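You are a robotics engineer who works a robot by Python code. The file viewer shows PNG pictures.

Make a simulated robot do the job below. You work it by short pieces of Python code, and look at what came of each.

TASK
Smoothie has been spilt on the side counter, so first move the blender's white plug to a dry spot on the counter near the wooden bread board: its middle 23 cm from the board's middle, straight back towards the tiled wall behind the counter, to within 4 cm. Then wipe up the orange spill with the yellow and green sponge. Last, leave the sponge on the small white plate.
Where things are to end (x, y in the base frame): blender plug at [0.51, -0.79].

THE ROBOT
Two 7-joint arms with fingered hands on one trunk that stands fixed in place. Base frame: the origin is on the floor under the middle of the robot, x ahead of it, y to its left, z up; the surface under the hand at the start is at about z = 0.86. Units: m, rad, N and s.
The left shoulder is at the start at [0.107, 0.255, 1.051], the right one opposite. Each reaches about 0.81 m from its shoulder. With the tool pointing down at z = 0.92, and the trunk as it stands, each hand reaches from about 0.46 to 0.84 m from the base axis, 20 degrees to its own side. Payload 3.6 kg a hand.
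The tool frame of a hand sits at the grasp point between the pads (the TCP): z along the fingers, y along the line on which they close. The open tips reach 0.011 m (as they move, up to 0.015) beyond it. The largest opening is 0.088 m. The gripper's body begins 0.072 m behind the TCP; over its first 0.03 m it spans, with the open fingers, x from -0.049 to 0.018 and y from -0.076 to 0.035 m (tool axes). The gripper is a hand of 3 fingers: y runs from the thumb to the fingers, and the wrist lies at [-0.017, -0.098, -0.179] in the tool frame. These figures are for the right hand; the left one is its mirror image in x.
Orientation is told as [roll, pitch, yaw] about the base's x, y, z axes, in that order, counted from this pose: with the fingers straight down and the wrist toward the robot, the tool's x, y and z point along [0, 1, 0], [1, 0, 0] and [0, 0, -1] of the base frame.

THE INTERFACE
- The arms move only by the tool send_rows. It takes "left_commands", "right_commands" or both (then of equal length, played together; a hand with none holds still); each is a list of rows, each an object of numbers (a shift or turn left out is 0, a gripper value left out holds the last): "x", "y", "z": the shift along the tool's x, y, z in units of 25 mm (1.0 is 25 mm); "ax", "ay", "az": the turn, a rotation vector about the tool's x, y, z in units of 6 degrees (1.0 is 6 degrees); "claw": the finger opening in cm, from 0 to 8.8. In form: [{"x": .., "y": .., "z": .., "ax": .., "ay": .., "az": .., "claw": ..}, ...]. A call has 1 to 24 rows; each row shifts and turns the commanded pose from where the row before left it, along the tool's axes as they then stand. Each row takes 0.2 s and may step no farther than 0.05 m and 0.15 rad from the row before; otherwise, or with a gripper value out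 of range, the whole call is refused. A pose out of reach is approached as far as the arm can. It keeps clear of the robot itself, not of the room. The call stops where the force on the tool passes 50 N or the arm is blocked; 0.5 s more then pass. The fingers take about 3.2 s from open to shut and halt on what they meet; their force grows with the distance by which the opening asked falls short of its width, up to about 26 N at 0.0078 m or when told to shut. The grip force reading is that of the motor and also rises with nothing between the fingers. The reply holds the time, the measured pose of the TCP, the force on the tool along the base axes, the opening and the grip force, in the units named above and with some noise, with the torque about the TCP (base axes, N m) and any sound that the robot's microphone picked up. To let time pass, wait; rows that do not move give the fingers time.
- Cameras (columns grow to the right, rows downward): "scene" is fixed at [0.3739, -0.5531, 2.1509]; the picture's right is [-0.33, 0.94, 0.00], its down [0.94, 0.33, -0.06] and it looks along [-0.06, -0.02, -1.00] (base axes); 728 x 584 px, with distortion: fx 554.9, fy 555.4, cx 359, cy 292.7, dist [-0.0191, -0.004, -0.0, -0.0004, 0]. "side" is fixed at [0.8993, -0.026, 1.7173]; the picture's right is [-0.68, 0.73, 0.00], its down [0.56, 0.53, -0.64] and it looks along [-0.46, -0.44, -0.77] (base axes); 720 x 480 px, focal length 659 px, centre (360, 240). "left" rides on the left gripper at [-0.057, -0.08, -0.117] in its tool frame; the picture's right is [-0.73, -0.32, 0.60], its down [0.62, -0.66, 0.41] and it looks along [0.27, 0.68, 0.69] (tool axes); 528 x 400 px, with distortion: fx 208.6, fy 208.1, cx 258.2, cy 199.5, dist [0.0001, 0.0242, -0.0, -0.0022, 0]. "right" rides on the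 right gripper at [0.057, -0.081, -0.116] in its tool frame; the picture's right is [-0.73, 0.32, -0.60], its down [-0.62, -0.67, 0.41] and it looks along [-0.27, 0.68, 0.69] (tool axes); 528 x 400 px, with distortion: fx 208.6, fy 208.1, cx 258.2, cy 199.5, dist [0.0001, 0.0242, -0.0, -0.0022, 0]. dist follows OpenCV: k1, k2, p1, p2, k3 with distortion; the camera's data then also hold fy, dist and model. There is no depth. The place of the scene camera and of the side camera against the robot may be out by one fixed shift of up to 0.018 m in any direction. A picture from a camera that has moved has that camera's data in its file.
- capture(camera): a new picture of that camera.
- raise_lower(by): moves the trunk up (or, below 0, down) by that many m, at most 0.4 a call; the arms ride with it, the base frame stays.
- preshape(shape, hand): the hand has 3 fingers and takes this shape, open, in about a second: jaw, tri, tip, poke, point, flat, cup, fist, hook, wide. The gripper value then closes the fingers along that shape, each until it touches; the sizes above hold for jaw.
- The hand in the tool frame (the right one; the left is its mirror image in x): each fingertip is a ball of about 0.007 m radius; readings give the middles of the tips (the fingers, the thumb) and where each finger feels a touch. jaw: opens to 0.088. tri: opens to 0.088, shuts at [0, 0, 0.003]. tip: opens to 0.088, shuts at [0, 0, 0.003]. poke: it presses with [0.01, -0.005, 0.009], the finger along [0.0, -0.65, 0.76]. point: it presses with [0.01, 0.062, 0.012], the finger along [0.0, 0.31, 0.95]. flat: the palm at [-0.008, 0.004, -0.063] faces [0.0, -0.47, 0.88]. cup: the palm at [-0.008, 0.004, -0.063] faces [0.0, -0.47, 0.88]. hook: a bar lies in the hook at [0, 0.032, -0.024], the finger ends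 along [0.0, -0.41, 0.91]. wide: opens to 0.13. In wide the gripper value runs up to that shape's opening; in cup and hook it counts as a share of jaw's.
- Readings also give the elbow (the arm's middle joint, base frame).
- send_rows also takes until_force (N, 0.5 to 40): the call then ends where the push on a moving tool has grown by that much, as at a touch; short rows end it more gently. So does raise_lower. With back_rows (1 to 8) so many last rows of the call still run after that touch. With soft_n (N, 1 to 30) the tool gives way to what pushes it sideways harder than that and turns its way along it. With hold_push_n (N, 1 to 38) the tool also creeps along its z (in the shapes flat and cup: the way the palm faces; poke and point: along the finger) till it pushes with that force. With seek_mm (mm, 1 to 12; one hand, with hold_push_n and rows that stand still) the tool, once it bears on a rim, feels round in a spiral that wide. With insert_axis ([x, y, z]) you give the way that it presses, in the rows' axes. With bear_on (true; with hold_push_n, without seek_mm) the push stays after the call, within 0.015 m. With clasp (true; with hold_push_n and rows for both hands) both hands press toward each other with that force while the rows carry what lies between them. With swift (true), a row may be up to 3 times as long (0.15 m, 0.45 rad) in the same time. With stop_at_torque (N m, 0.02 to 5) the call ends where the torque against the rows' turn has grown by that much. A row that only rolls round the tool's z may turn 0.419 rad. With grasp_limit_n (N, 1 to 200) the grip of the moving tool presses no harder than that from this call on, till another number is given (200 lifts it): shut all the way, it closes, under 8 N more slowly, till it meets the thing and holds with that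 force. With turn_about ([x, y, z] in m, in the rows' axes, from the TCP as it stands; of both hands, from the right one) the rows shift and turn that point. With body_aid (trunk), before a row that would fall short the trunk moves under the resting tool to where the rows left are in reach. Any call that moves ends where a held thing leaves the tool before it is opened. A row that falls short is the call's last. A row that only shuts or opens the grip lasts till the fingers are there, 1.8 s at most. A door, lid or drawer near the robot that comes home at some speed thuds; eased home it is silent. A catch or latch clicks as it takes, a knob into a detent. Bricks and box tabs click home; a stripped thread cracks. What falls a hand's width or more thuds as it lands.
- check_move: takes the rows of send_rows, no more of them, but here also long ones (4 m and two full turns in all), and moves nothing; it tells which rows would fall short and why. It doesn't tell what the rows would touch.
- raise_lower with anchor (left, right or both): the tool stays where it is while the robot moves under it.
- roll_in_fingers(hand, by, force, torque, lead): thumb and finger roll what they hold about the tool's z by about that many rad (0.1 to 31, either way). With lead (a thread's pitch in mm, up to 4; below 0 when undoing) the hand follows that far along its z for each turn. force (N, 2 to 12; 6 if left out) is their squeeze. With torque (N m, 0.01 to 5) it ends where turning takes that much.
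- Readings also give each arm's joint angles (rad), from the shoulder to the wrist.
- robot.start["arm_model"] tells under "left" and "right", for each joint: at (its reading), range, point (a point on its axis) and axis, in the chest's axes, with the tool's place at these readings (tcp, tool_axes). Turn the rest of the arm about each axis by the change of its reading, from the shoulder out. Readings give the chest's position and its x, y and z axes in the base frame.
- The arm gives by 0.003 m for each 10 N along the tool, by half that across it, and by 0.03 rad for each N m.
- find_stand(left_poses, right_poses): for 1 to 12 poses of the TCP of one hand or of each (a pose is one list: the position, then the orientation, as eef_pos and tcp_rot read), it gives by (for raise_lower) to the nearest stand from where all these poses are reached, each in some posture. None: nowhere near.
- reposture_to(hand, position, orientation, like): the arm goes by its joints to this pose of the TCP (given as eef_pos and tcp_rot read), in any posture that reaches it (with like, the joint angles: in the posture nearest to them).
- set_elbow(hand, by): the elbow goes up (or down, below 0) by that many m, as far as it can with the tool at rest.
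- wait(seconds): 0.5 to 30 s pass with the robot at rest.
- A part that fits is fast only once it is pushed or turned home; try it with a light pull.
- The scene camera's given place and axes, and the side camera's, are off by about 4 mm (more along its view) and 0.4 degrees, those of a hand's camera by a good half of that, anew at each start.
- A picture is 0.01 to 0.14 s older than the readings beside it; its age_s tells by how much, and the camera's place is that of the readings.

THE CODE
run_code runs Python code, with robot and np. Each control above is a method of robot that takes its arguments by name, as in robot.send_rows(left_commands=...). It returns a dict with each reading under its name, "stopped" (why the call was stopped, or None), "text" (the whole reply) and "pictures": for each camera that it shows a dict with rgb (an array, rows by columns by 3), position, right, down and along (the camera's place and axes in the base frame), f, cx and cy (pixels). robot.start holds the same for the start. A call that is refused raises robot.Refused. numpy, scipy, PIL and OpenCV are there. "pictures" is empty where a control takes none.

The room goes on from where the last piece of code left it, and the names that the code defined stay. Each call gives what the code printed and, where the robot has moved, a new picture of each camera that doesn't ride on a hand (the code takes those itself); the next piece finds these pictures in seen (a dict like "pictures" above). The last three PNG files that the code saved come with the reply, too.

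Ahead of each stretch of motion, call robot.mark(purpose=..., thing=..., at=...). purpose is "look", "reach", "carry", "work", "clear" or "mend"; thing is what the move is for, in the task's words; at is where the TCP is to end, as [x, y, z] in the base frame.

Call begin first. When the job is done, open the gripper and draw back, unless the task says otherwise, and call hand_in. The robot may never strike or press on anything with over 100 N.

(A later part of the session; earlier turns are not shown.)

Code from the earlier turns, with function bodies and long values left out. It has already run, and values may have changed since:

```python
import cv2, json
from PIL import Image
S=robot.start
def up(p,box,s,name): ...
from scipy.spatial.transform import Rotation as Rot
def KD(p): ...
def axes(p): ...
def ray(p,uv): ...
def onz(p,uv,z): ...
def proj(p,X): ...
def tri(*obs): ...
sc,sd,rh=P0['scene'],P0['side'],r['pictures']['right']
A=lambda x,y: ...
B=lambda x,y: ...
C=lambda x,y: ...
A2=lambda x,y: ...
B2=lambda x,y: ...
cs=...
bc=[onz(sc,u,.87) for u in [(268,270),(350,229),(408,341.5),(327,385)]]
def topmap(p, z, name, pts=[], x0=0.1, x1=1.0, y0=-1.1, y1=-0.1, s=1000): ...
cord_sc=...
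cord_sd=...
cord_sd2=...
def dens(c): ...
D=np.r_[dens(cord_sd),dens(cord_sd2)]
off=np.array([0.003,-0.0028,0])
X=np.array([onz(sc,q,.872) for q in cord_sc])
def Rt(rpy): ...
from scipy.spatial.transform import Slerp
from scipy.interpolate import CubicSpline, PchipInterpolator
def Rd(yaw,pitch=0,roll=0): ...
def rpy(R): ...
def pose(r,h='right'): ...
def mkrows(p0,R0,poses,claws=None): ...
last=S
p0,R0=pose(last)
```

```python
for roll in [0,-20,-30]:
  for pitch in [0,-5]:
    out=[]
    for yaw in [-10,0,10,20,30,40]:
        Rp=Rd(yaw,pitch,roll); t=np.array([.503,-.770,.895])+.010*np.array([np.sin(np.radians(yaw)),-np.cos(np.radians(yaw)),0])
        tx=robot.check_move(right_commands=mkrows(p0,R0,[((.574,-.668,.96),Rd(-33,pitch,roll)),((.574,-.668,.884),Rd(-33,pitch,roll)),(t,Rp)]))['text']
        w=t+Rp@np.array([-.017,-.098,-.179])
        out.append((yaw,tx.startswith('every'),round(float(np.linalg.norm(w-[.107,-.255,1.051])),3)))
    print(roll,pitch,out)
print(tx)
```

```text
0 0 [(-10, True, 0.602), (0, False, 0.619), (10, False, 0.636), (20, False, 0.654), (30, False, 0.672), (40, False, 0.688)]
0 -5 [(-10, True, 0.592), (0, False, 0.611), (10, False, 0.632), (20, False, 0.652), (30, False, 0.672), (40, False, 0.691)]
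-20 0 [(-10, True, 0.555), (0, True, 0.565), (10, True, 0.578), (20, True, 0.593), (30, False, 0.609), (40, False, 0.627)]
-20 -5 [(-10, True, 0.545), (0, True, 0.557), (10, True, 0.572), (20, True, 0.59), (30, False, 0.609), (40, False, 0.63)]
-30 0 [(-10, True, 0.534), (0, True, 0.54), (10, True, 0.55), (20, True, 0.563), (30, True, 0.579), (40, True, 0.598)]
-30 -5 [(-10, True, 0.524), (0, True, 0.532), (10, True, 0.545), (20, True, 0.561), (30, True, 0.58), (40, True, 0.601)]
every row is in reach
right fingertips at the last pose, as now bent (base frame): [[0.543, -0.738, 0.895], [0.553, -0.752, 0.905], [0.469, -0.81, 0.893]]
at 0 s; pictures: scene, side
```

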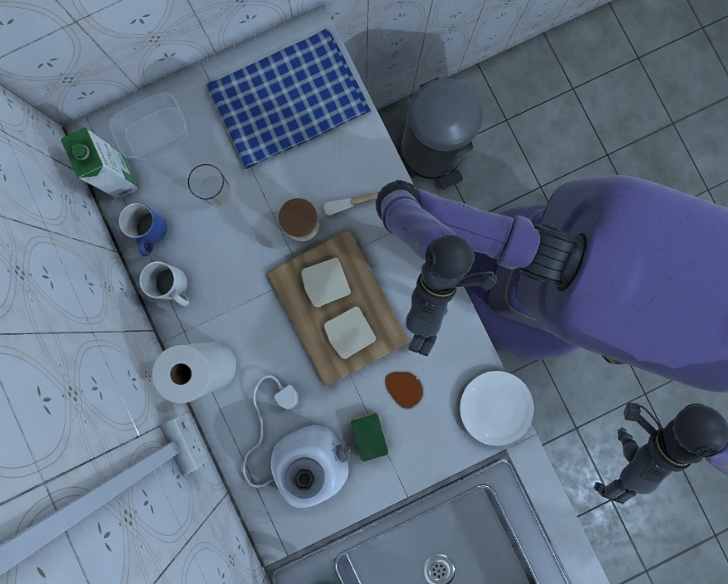

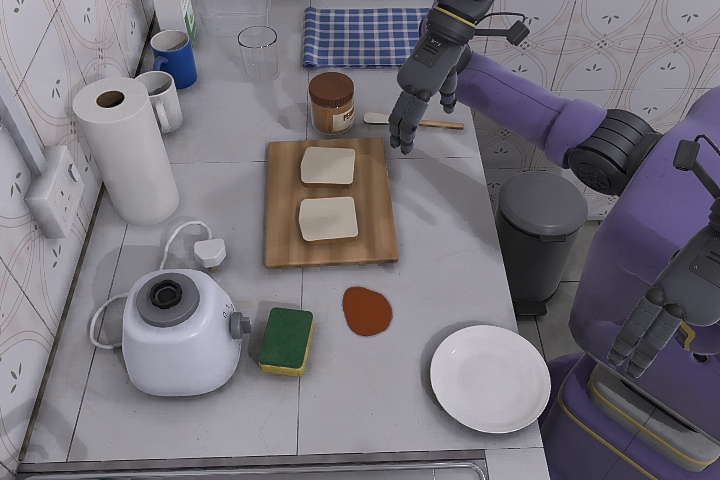

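```python
def path(p0,R0,wps,n=None,step=.04,astep=.12,ease=True):
    P=np.array([p0]+[w[0] for w in wps],float); Rs=Rot.from_matrix([R0]+[w[1] for w in wps])
    seg=np.maximum(np.linalg.norm(np.diff(P,axis=0),axis=1)/step,np.array([(Rs[i].inv()*Rs[i+1]).magnitude() for i in range(len(wps))])/astep)+1e-6
    s=np.r_[0,np.cumsum(seg)]
    f=PchipInterpolator(s,P); g=Slerp(s,Rs)
    if n is None: n=int(np.ceil(s[-1]))+(2 if ease else 0)
    w=np.ones(n)
    if ease and n>=5: w[0]=w[-1]=.35; w[1]=w[-2]=.75
    elif ease and n>=3: w[0]=w[-1]=.6
    t=np.clip(np.cumsum(w)/w.sum()*s[-1],0,s[-1])
    return [(f(x),g(x).as_matrix()) for x in t]
def show(r,h='right'):
    print('t',r['time_s'],'stop',r['stopped'],'pos',r[h+'_eef_pos'],'rot',np.degrees(r[h+'_tcp_rot']).round(1),'F',r[h+'_ft_force'],'T',r[h+'_wrist_torque'],'w',r[h+'_width'],'g',r[h+'_gripper_force'])
def go(wps,claw=None,n=None,step=.04,astep=.12,ease=True,check=True,**kw):
    global last
    p0,R0=pose(last); ps=path(p0,R0,wps,n,step,astep,ease)
    cl=None if claw is None else ([claw]*len(ps) if np.isscalar(claw) else claw)
    rows=mkrows(p0,R0,ps,cl)
    if check:
        tx=robot.check_move(right_commands=rows)['text']
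        if not tx.startswith('every'): raise Exception(tx)
    last=robot.send_rows(right_commands=rows,**kw); show(last); return last
def cap(c): return robot.capture(camera=c)['pictures'][c]
Rg=Rd(-33,0,-25)
robot.mark(purpose='reach',thing="blender's white plug",at=[.574,-.668,.884])
go([((.52,-.625,1.02),Rd(-28,0,-21)),((.571,-.664,.94),Rg)],claw=7.2)
print(last['text'])
h1=cap('right'); s1=cap('scene'); d1=cap('side')
up(h1,(0,0,528,400),2,'a.png'); up(s1,(200,320,400,480),5,'b.png'); up(d1,(120,130,320,310),5,'c.png')
```

```text
t 3.5 stop None pos [0.5689, -0.664, 0.9423] rot [-25.1   0.  -33. ] F [0.1, -0.7, -0.1] T [0.01, 0.01, 0.0] w 0.0735 g 0.1
time_s: 3.5
left_eef_pos: [0.448, -0.0613, 1.1691]
left_tcp_rot: [0.003, 0.002, -0.001]
left_ft_force: [-0.6, 0.3, -0.1]
left_wrist_torque: [0.04, 0.0, 0.0]
left_width: 0.0876
left_gripper_force: 0.1
left_shape: jaw
left_fingertips: [[-0.0096, 0.0511, 0.0032], [0.0101, 0.0509, 0.003], [-0.001, -0.0504, 0.0011]]
left_joint angles: [2.332, -0.047, -1.11, 1.464, 1.389, -2.018, 1.442]
left_elbow: [0.3676, 0.2135, 1.2204]
right_eef_pos: [0.5689, -0.664, 0.9423]
right_tcp_rot: [-0.438, 0.0, -0.576]
right_ft_force: [0.1, -0.7, -0.1]
right_wrist_torque: [0.01, 0.01, 0.0]
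right_width: 0.0735
right_gripper_force: 0.1
right_shape: jaw
right_fingertips: [[0.0096, 0.0424, 0.0046], [-0.0109, 0.0427, 0.004], [-0.0003, -0.0443, 0.0033]]
right_joint angles: [-0.754, 1.93, 0.956, 1.306, 1.061, -1.262, 0.578]
right_elbow: [0.2286, -0.5373, 1.107]
right joints allow a turn about the tool's z of: [1.571, -1.047]
trunk travel left (down, up): [-0.197, 0.561]
chest position: [0.0926, -0.0025, 1.0536]
chest axes: [[0.9728, 0.0004, -0.2316], [0.0, 1.0, 0.0017], [0.2316, -0.0016, 0.9728]]
at 3 s; pictures: scene, side, a.png, b.png, c.png
```

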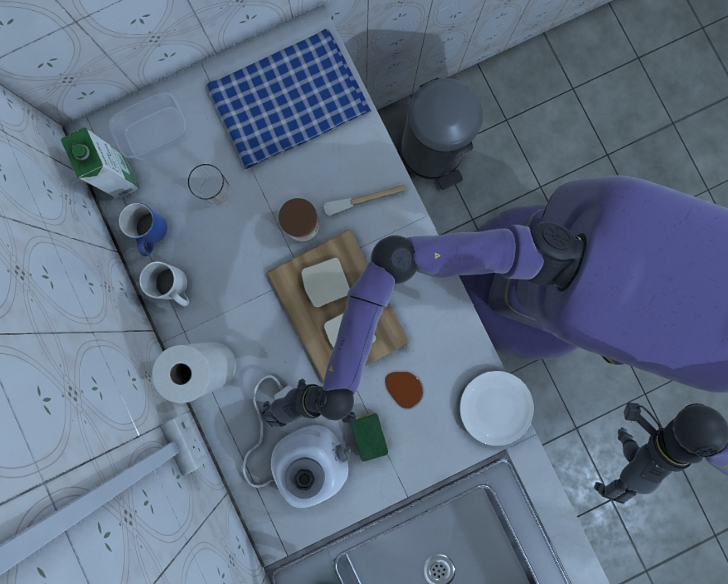

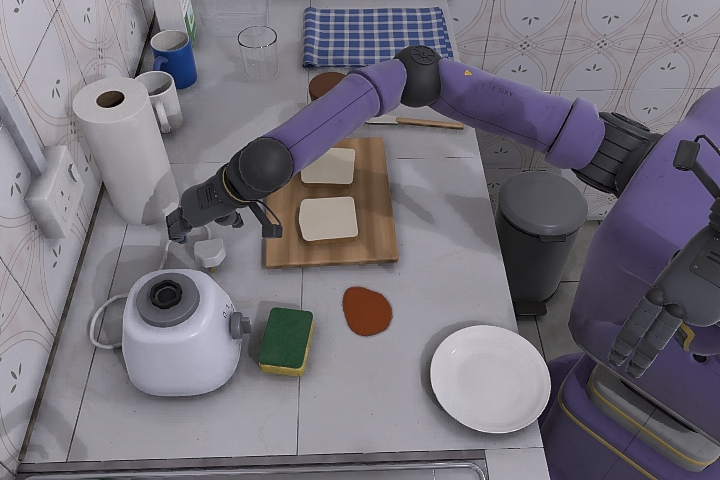

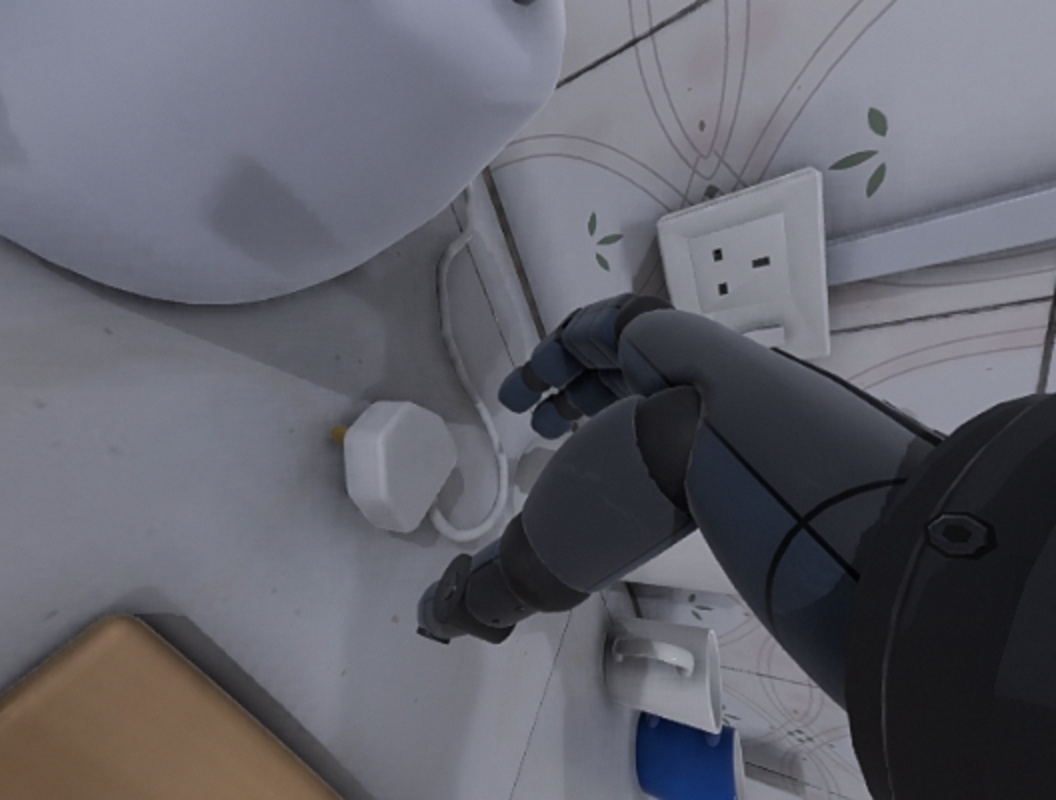

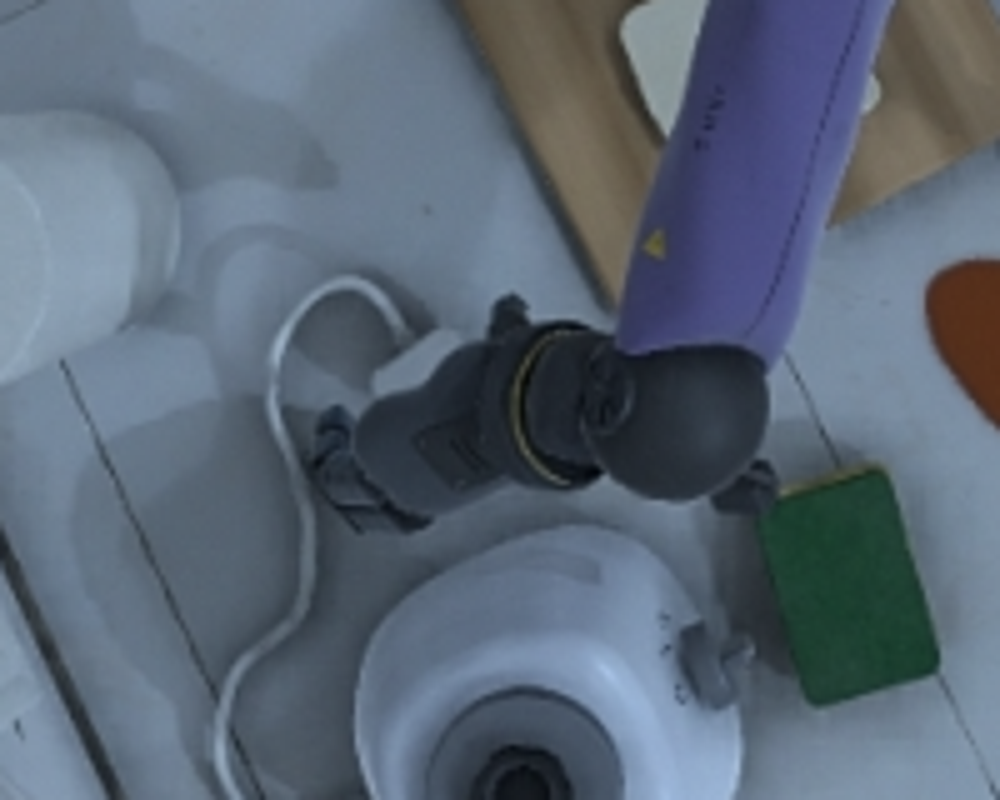

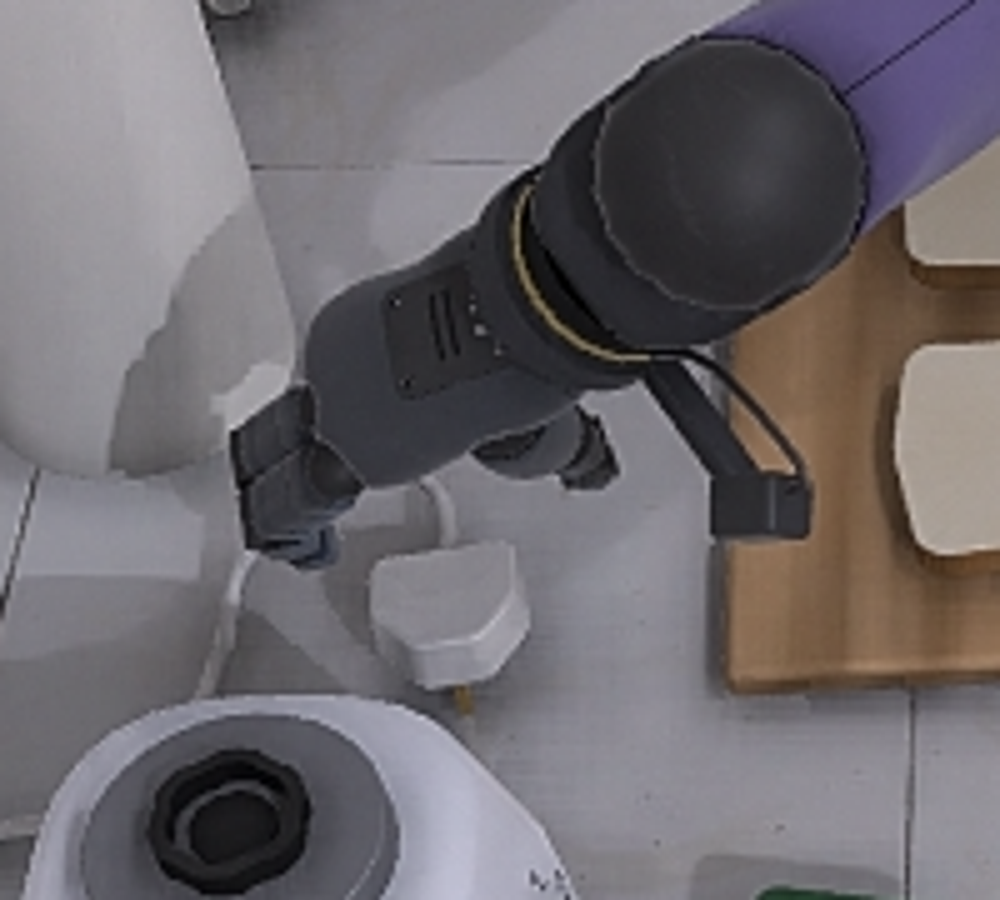

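```python
def upm(p,box,s,name,pts,rad=None,gain=1):
    im=Image.fromarray(np.clip(p['rgb']*float(gain),0,255).astype(np.uint8)).crop(box); im=np.array(im.resize((im.width*s,im.height*s),Image.BICUBIC))
    for X in pts:
        u=proj(p,X)[0]; c=(int((u[0]-box[0]+.5)*s),int((u[1]-box[1]+.5)*s))
        cv2.circle(im,c,3,(255,0,0),-1)
        if rad: cv2.circle(im,c,int(rad*p['f']/((np.array(X)-p['position'])@p['along'])*s),(255,0,0),1)
    Image.fromarray(im).save(name)
def tips(r):
    p,R=pose(r); return [p+R@np.array(t) for t in r['right_fingertips']]
hc=[(412,532),(387,499),(383,432),(410,402),(443,420),(458,460)]
for (a,b),c in zip(cs,hc):
    print(tri((sc,A2(*a)),(h1,C(*c))),onz(h1,C(*c),.893))
print(tri((rh,C(530,474)),(h1,C(121,612))),onz(h1,C(333,433),.855))
upm(h1,(150,180,300,330),7,'a.png',tips(last),.007,1.5)
upm(s1,(240,360,330,440),10,'b.png',tips(last),.007,1.5); upm(d1,(150,190,260,280),9,'c.png',tips(last),.007,1.3)
```

```text
(array([ 0.5494, -0.6572,  0.9022]), [0.001, 0.001]) [ 0.5498 -0.6669  0.893 ]
(array([ 0.5604, -0.6392,  0.9064]), [0.0013, 0.0013]) [ 0.5622 -0.6515  0.893 ]
(array([ 0.5827, -0.6302,  0.9107]), [0.0007, 0.0007]) [ 0.5876 -0.6452  0.893 ]
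(array([ 0.598 , -0.6422,  0.909 ]), [0.0006, 0.0006]) [ 0.6031 -0.6574  0.893 ]
(array([ 0.5964, -0.6632,  0.9074]), [0.0011, 0.0011]) [ 0.6    -0.6791  0.893 ]
(array([ 0.5818, -0.6805,  0.903 ]), [0.0007, 0.0007]) [ 0.5831 -0.6924  0.893 ]
(array([ 0.5286, -0.5905,  0.8655]), [0.0008, 0.0008]) [ 0.5906 -0.6496  0.855 ]
at 3 s; pictures: a.png, b.png, c.png
```

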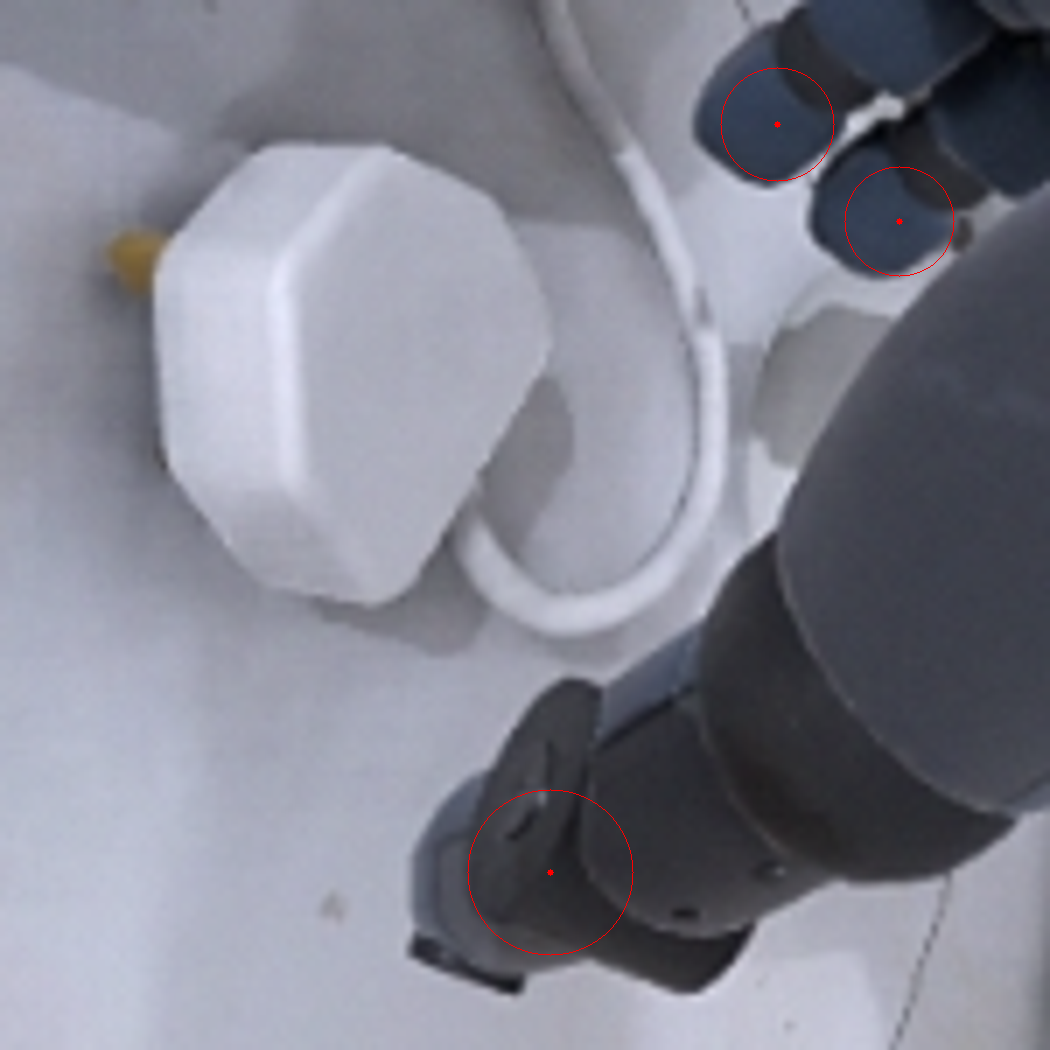

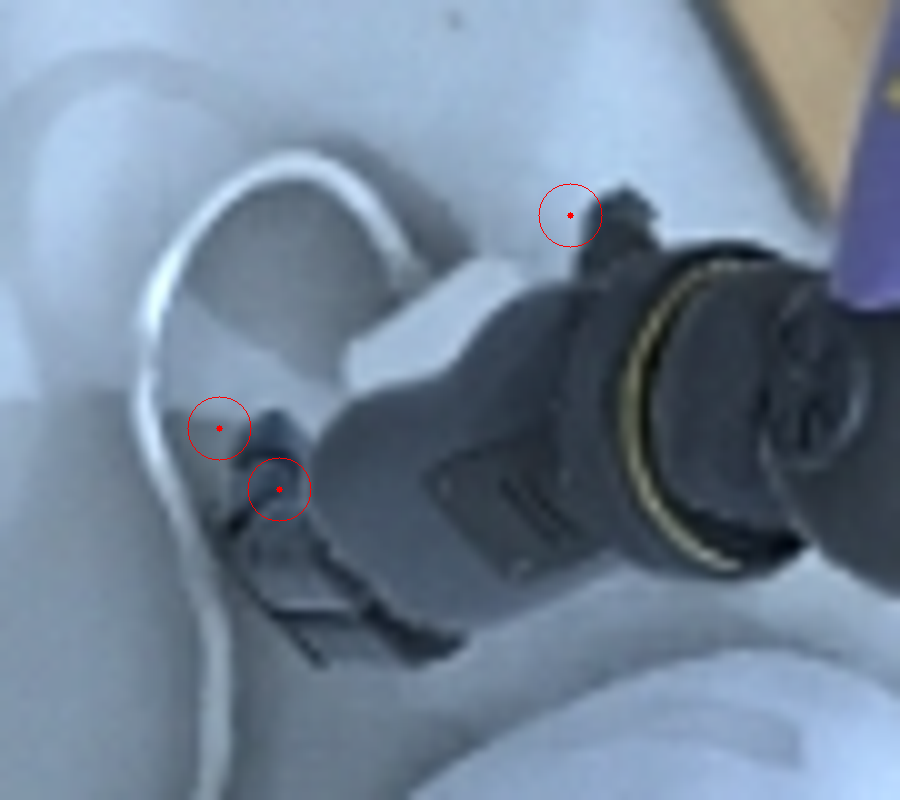

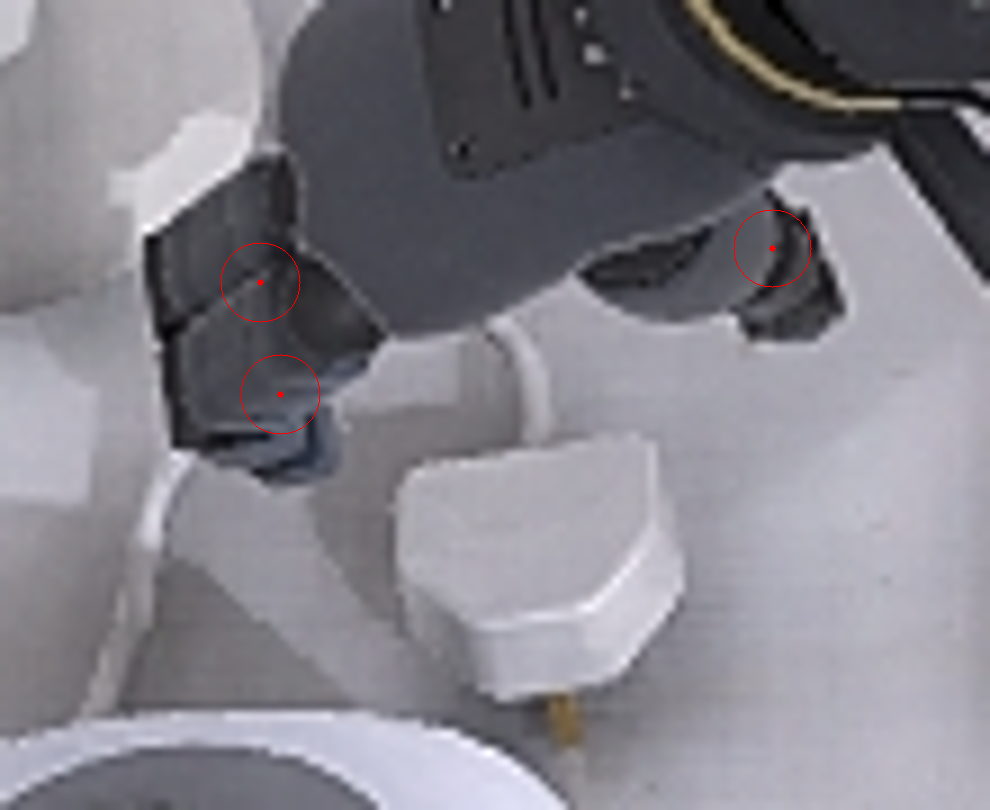

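```python
def fix(p,name):
    q=dict(p); q['position']=np.array(p['position'])+{'scene':np.array([.003,-.010,0]),'side':np.array([-.002,-.006,.004])}[name]; return q
Rg=Rd(-35,0,-25)
go([((.5765,-.6688,.905),Rg),((.5765,-.6688,.8855),Rg)],step=.018)
h2=cap('right'); s2=fix(cap('scene'),'scene'); d2=fix(cap('side'),'side')
upm(h2,(130,130,370,370),4,'a.png',tips(last),.007,1.5)
upm(s2,(240,360,330,440),10,'b.png',tips(last),.007,1.5); upm(d2,(160,200,270,290),9,'c.png',tips(last),.007,1.3)
```

```text
t 5.0 stop None pos [0.5771, -0.6661, 0.8854] rot [-24.7  -0.1 -34.8] F [-0.9, 0.1, -0.2] T [-0.03, 0.01, -0.02] w 0.0735 g 0.1
at 5 s; pictures: scene, side, a.png, b.png, c.png
```

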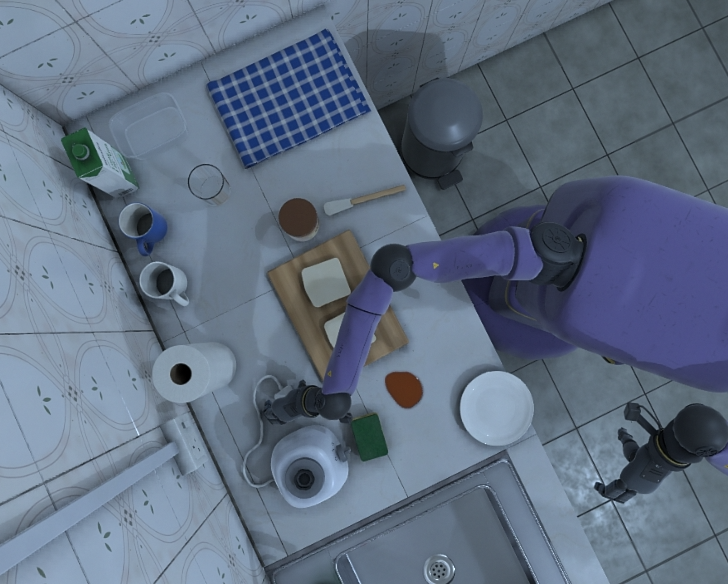

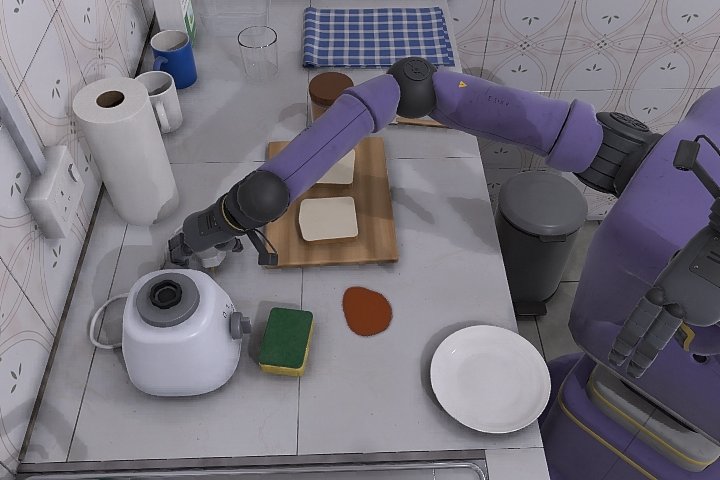

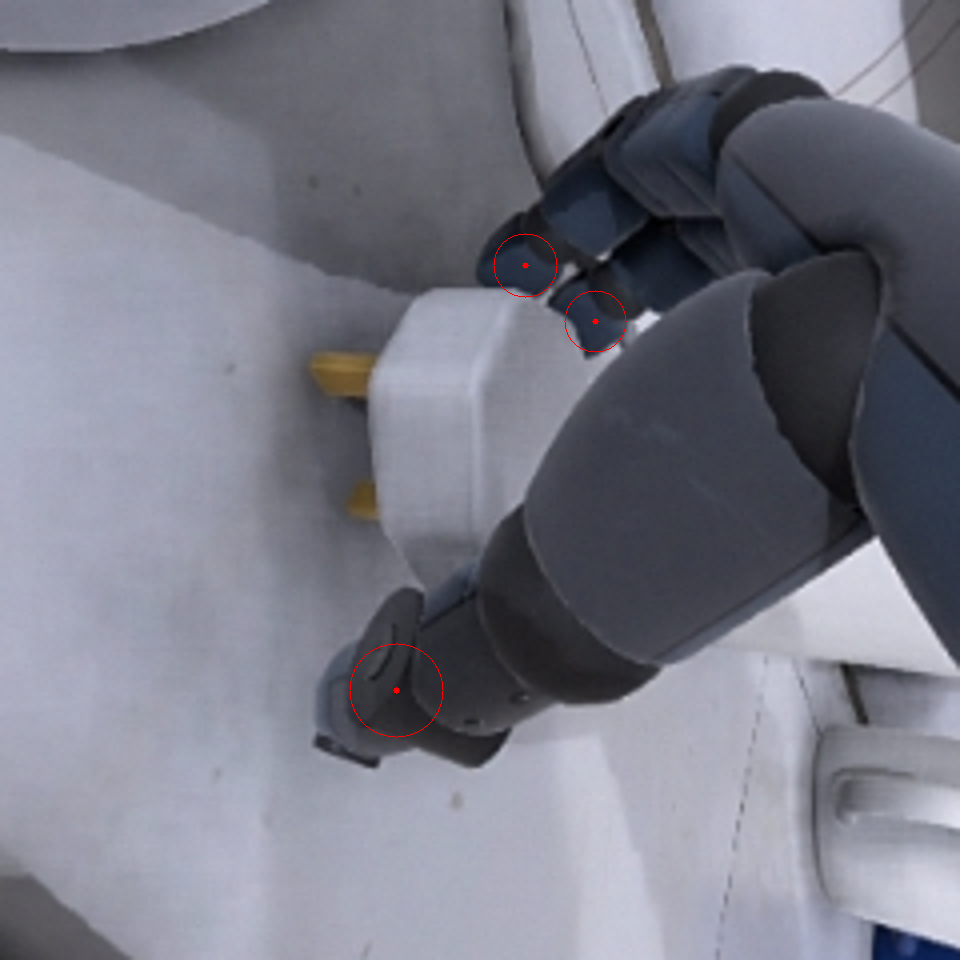

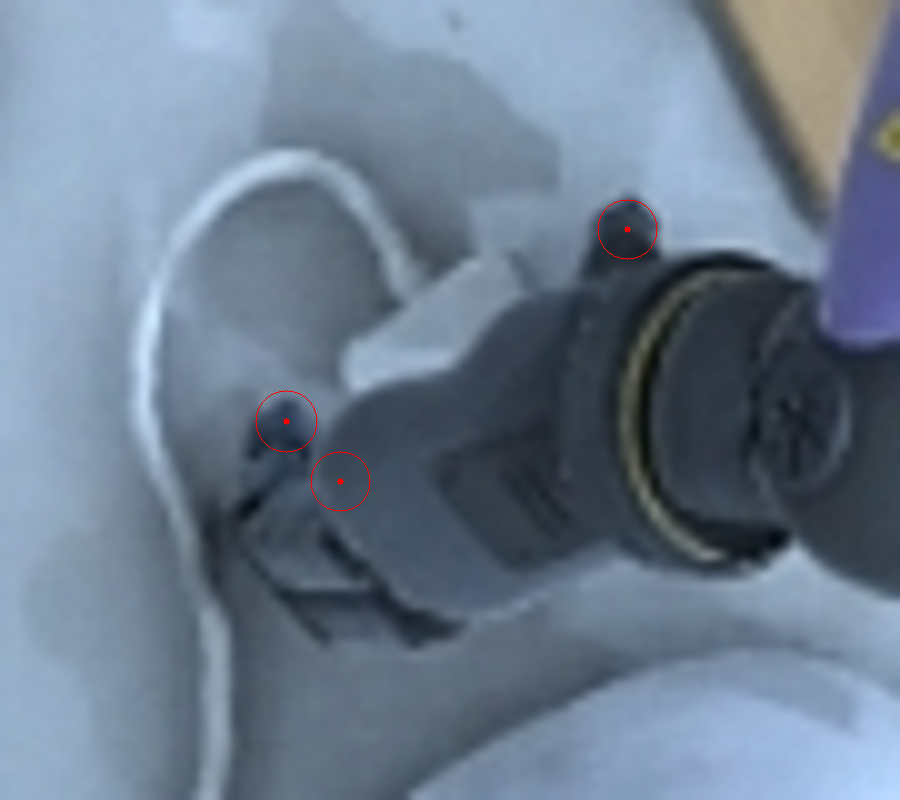

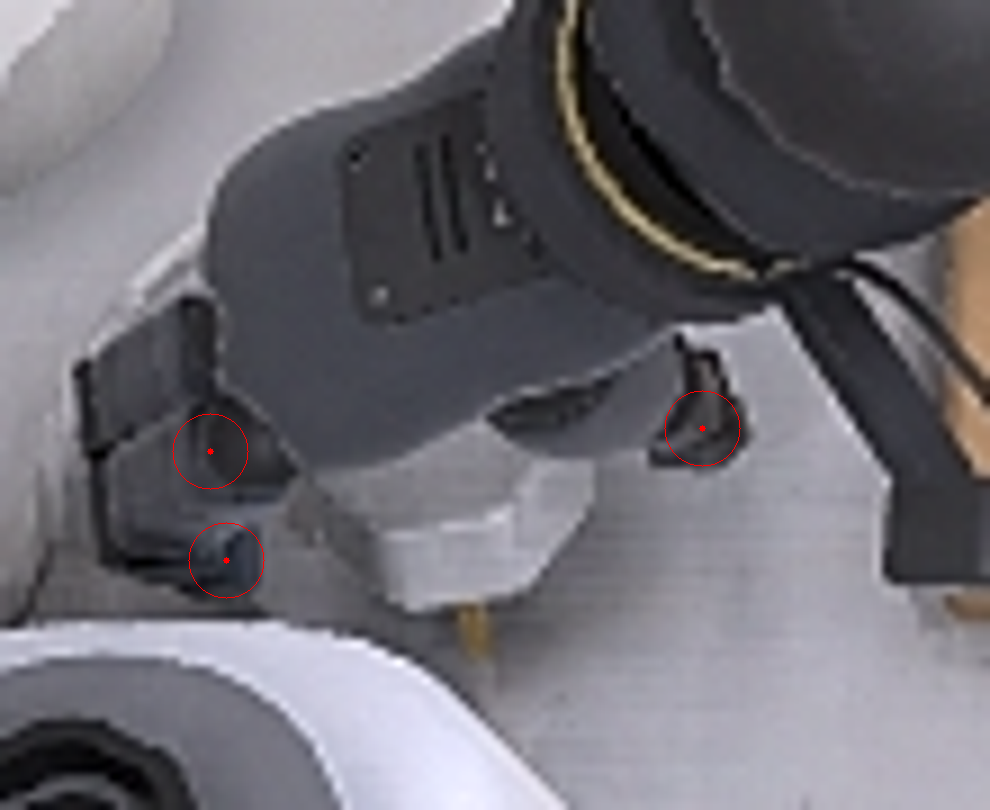

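```python
E=lambda x,y:(130+(x+.5)/4-.5,130+(y+.5)/4-.5)
F=lambda x,y:(150+(x+.5)/7-.5,180+(y+.5)/7-.5)
p,R=pose(last); Rh=Rd(-35)
for n,a,b in [('front near',(285,265),(478,375)),('front far',(378,150),(518,292)),('mid near',(292,485),(477,535)),('pin',(112,258),(314,371)),('front near bottom',(156,275),(370,385)),('mid near bottom',(163,450),(380,530))]:
    X,e=tri((h1,F(*a)),(h2,E(*b))); print(n,X,e,Rh.T@(X-p))
print([Rh.T@(t-p) for t in tips(last)])
print(tri((h1,F(332,907)),(h2,E(456,800))),tri((h1,C(338,358)),(h2,E(314,183))))
```

```text
front near [ 0.5858 -0.6435  0.8941] [0.0001, 0.0001] [ 0.0235 -0.0059 -0.0087]
front far [ 0.6019 -0.6553  0.8938] [0.0004, 0.0004] [ 0.0231  0.0141 -0.0084]
mid near [ 0.562  -0.6532  0.8885] [0.0006, 0.0006] [ 0.0019 -0.0197 -0.0031]
pin [ 0.5904 -0.6514  0.8513] [0.0006, 0.0006] [0.0197 0.0025 0.0341]
front near bottom [ 0.5854 -0.6425  0.8733] [0.0004, 0.0004] [ 0.0241 -0.0067  0.0121]
mid near bottom [ 0.5639 -0.6428  0.8779] [0.0019, 0.0019] [ 0.0115 -0.0242  0.0075]
[array([0.0069, 0.0424, 0.0081]), array([-0.0115,  0.0427, -0.001 ]), array([-0.0018, -0.0443,  0.0029])]
(array([ 0.5059, -0.7012,  0.8534]), [0.0008, 0.0008]) (array([ 0.6285, -0.6507,  0.8475]), [0.0001, 0.0001])
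at 5 s; pictures: none, as the robot has not moved
```

```python
tg=p+Rh@np.array([-.0055,.0035,.005]); print(tg)
rows=mkrows(p,R,[((p+tg)/2,Rg),(tg,Rg),(tg,Rg),(tg,Rg)],[6.8,6.2,3.5,3.5])
last=robot.send_rows(right_commands=rows,grasp_limit_n=14); print(last['text'][last['text'].find('right_eef'):])
h3=cap('right'); s3=fix(cap('scene'),'scene'); d3=fix(cap('side'),'side')
upm(h3,(130,130,370,370),4,'a.png',tips(last),.007,1.5)
upm(s3,(240,360,330,440),10,'b.png',tips(last),.007,1.5); upm(d3,(160,200,270,290),9,'c.png',tips(last),.007,1.3)
```

```text
[ 0.5768 -0.6726  0.8804]
right_eef_pos: [0.5774, -0.6737, 0.8802]
right_tcp_rot: [-0.442, -0.001, -0.618]
right_ft_force: [-0.3, 0.4, 0.1]
right_mean force: [0.13, 0.07, 0.29]
right_wrist_torque: [-0.01, 0.02, 0.03]
right_width: 0.0412
right_gripper_force: 14.1
right_shape: jaw
right_fingertips: [[0.0108, 0.0284, 0.0027], [-0.0104, 0.028, 0.0031], [0.0005, -0.0285, 0.0022]]
right_touch: [[0.0075, 0.0263, -0.0012], [-0.0074, 0.0242, 0.0022], [-0.0001, -0.0231, 0.0012]]
right_joint angles: [-0.892, 1.972, 0.902, 1.234, 1.058, -1.131, 0.698]
right_elbow: [0.2442, -0.5324, 1.0963]
right joints allow a turn about the tool's z of: [1.222, -1.047]
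trunk travel left (down, up): [-0.197, 0.561]
chest position: [0.0928, -0.0026, 1.0536]
chest axes: [[0.9728, 0.0004, -0.2318], [0.0, 1.0, 0.0018], [0.2318, -0.0017, 0.9728]]
at 7 s; pictures: scene, side, a.png, b.png, c.png
```

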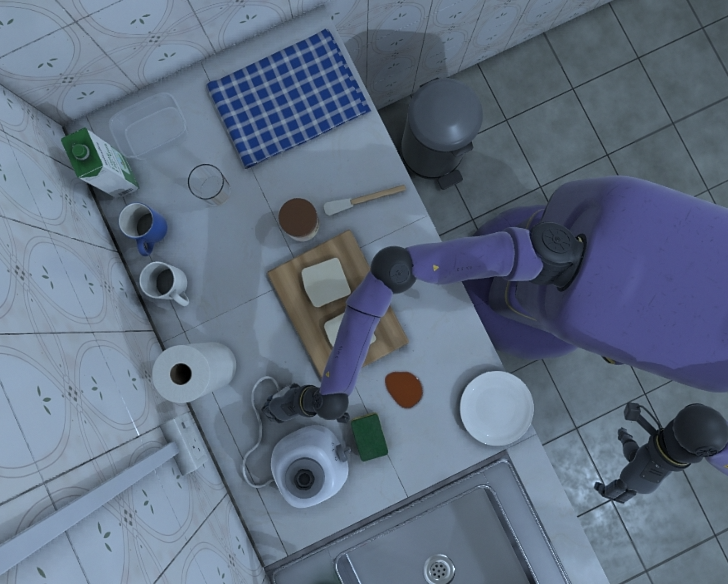

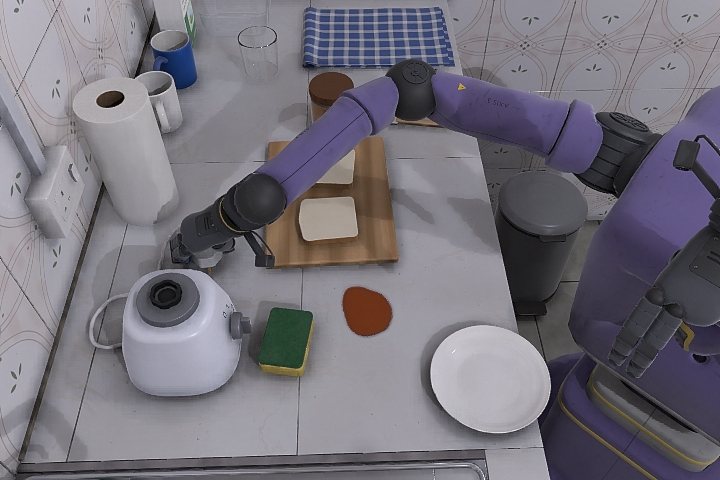

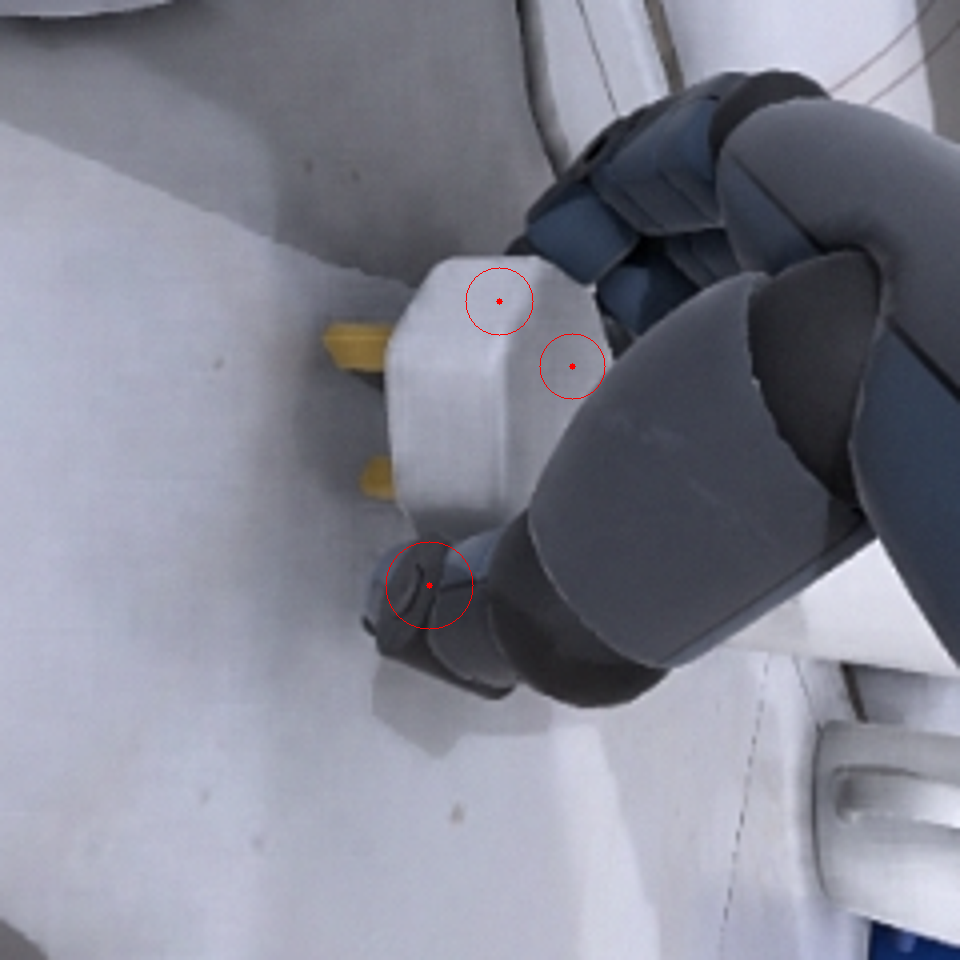

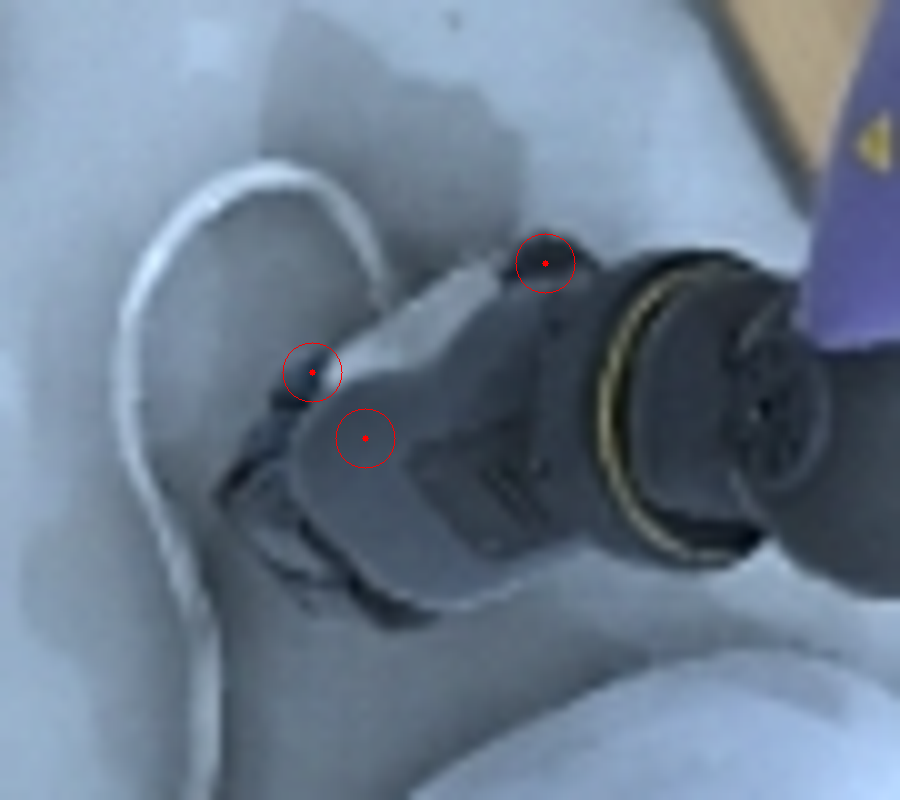

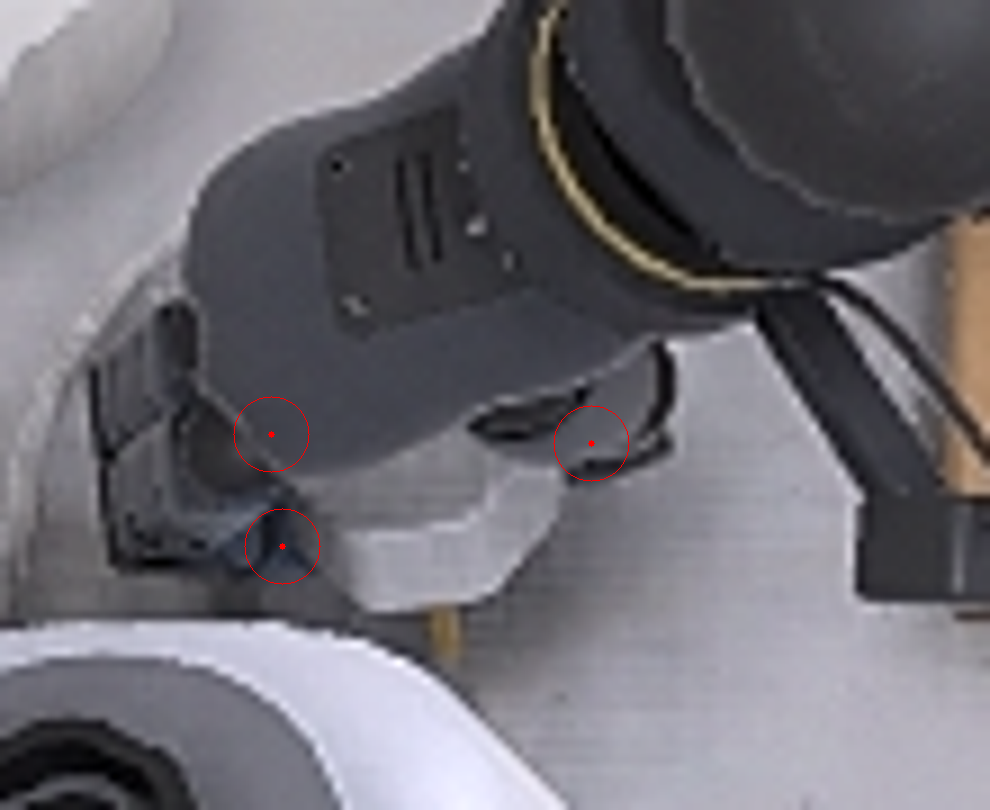

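```python
robot.mark(purpose='carry',thing="blender's white plug",at=[.508,-.781,.881])
go([((.573,-.677,.900),Rd(-33,0,-25)),((.540,-.708,.906),Rd(-10,0,-25)),((.517,-.750,.902),Rd(13,0,-25))],step=.016,astep=.1)
h4=cap('right'); s4=fix(cap('scene'),'scene'); d4=fix(cap('side'),'side')
upm(h4,(0,0,528,400),2,'a.png',[],.007,1.3)
upm(s4,(160,300,360,510),5,'b.png',[(.513,-.786,.88)],.04,1.3); upm(d4,(70,130,300,360),4,'c.png',[],.007,1.2)
```

```text
t 9.9 stop None pos [0.517, -0.7506, 0.9023] rot [-24.7   0.   13.1] F [0.9, -0.1, -0.6] T [-0.01, 0.02, 0.1] w 0.041 g 14.1
at 10 s; pictures: scene, side, a.png, b.png, c.png
```

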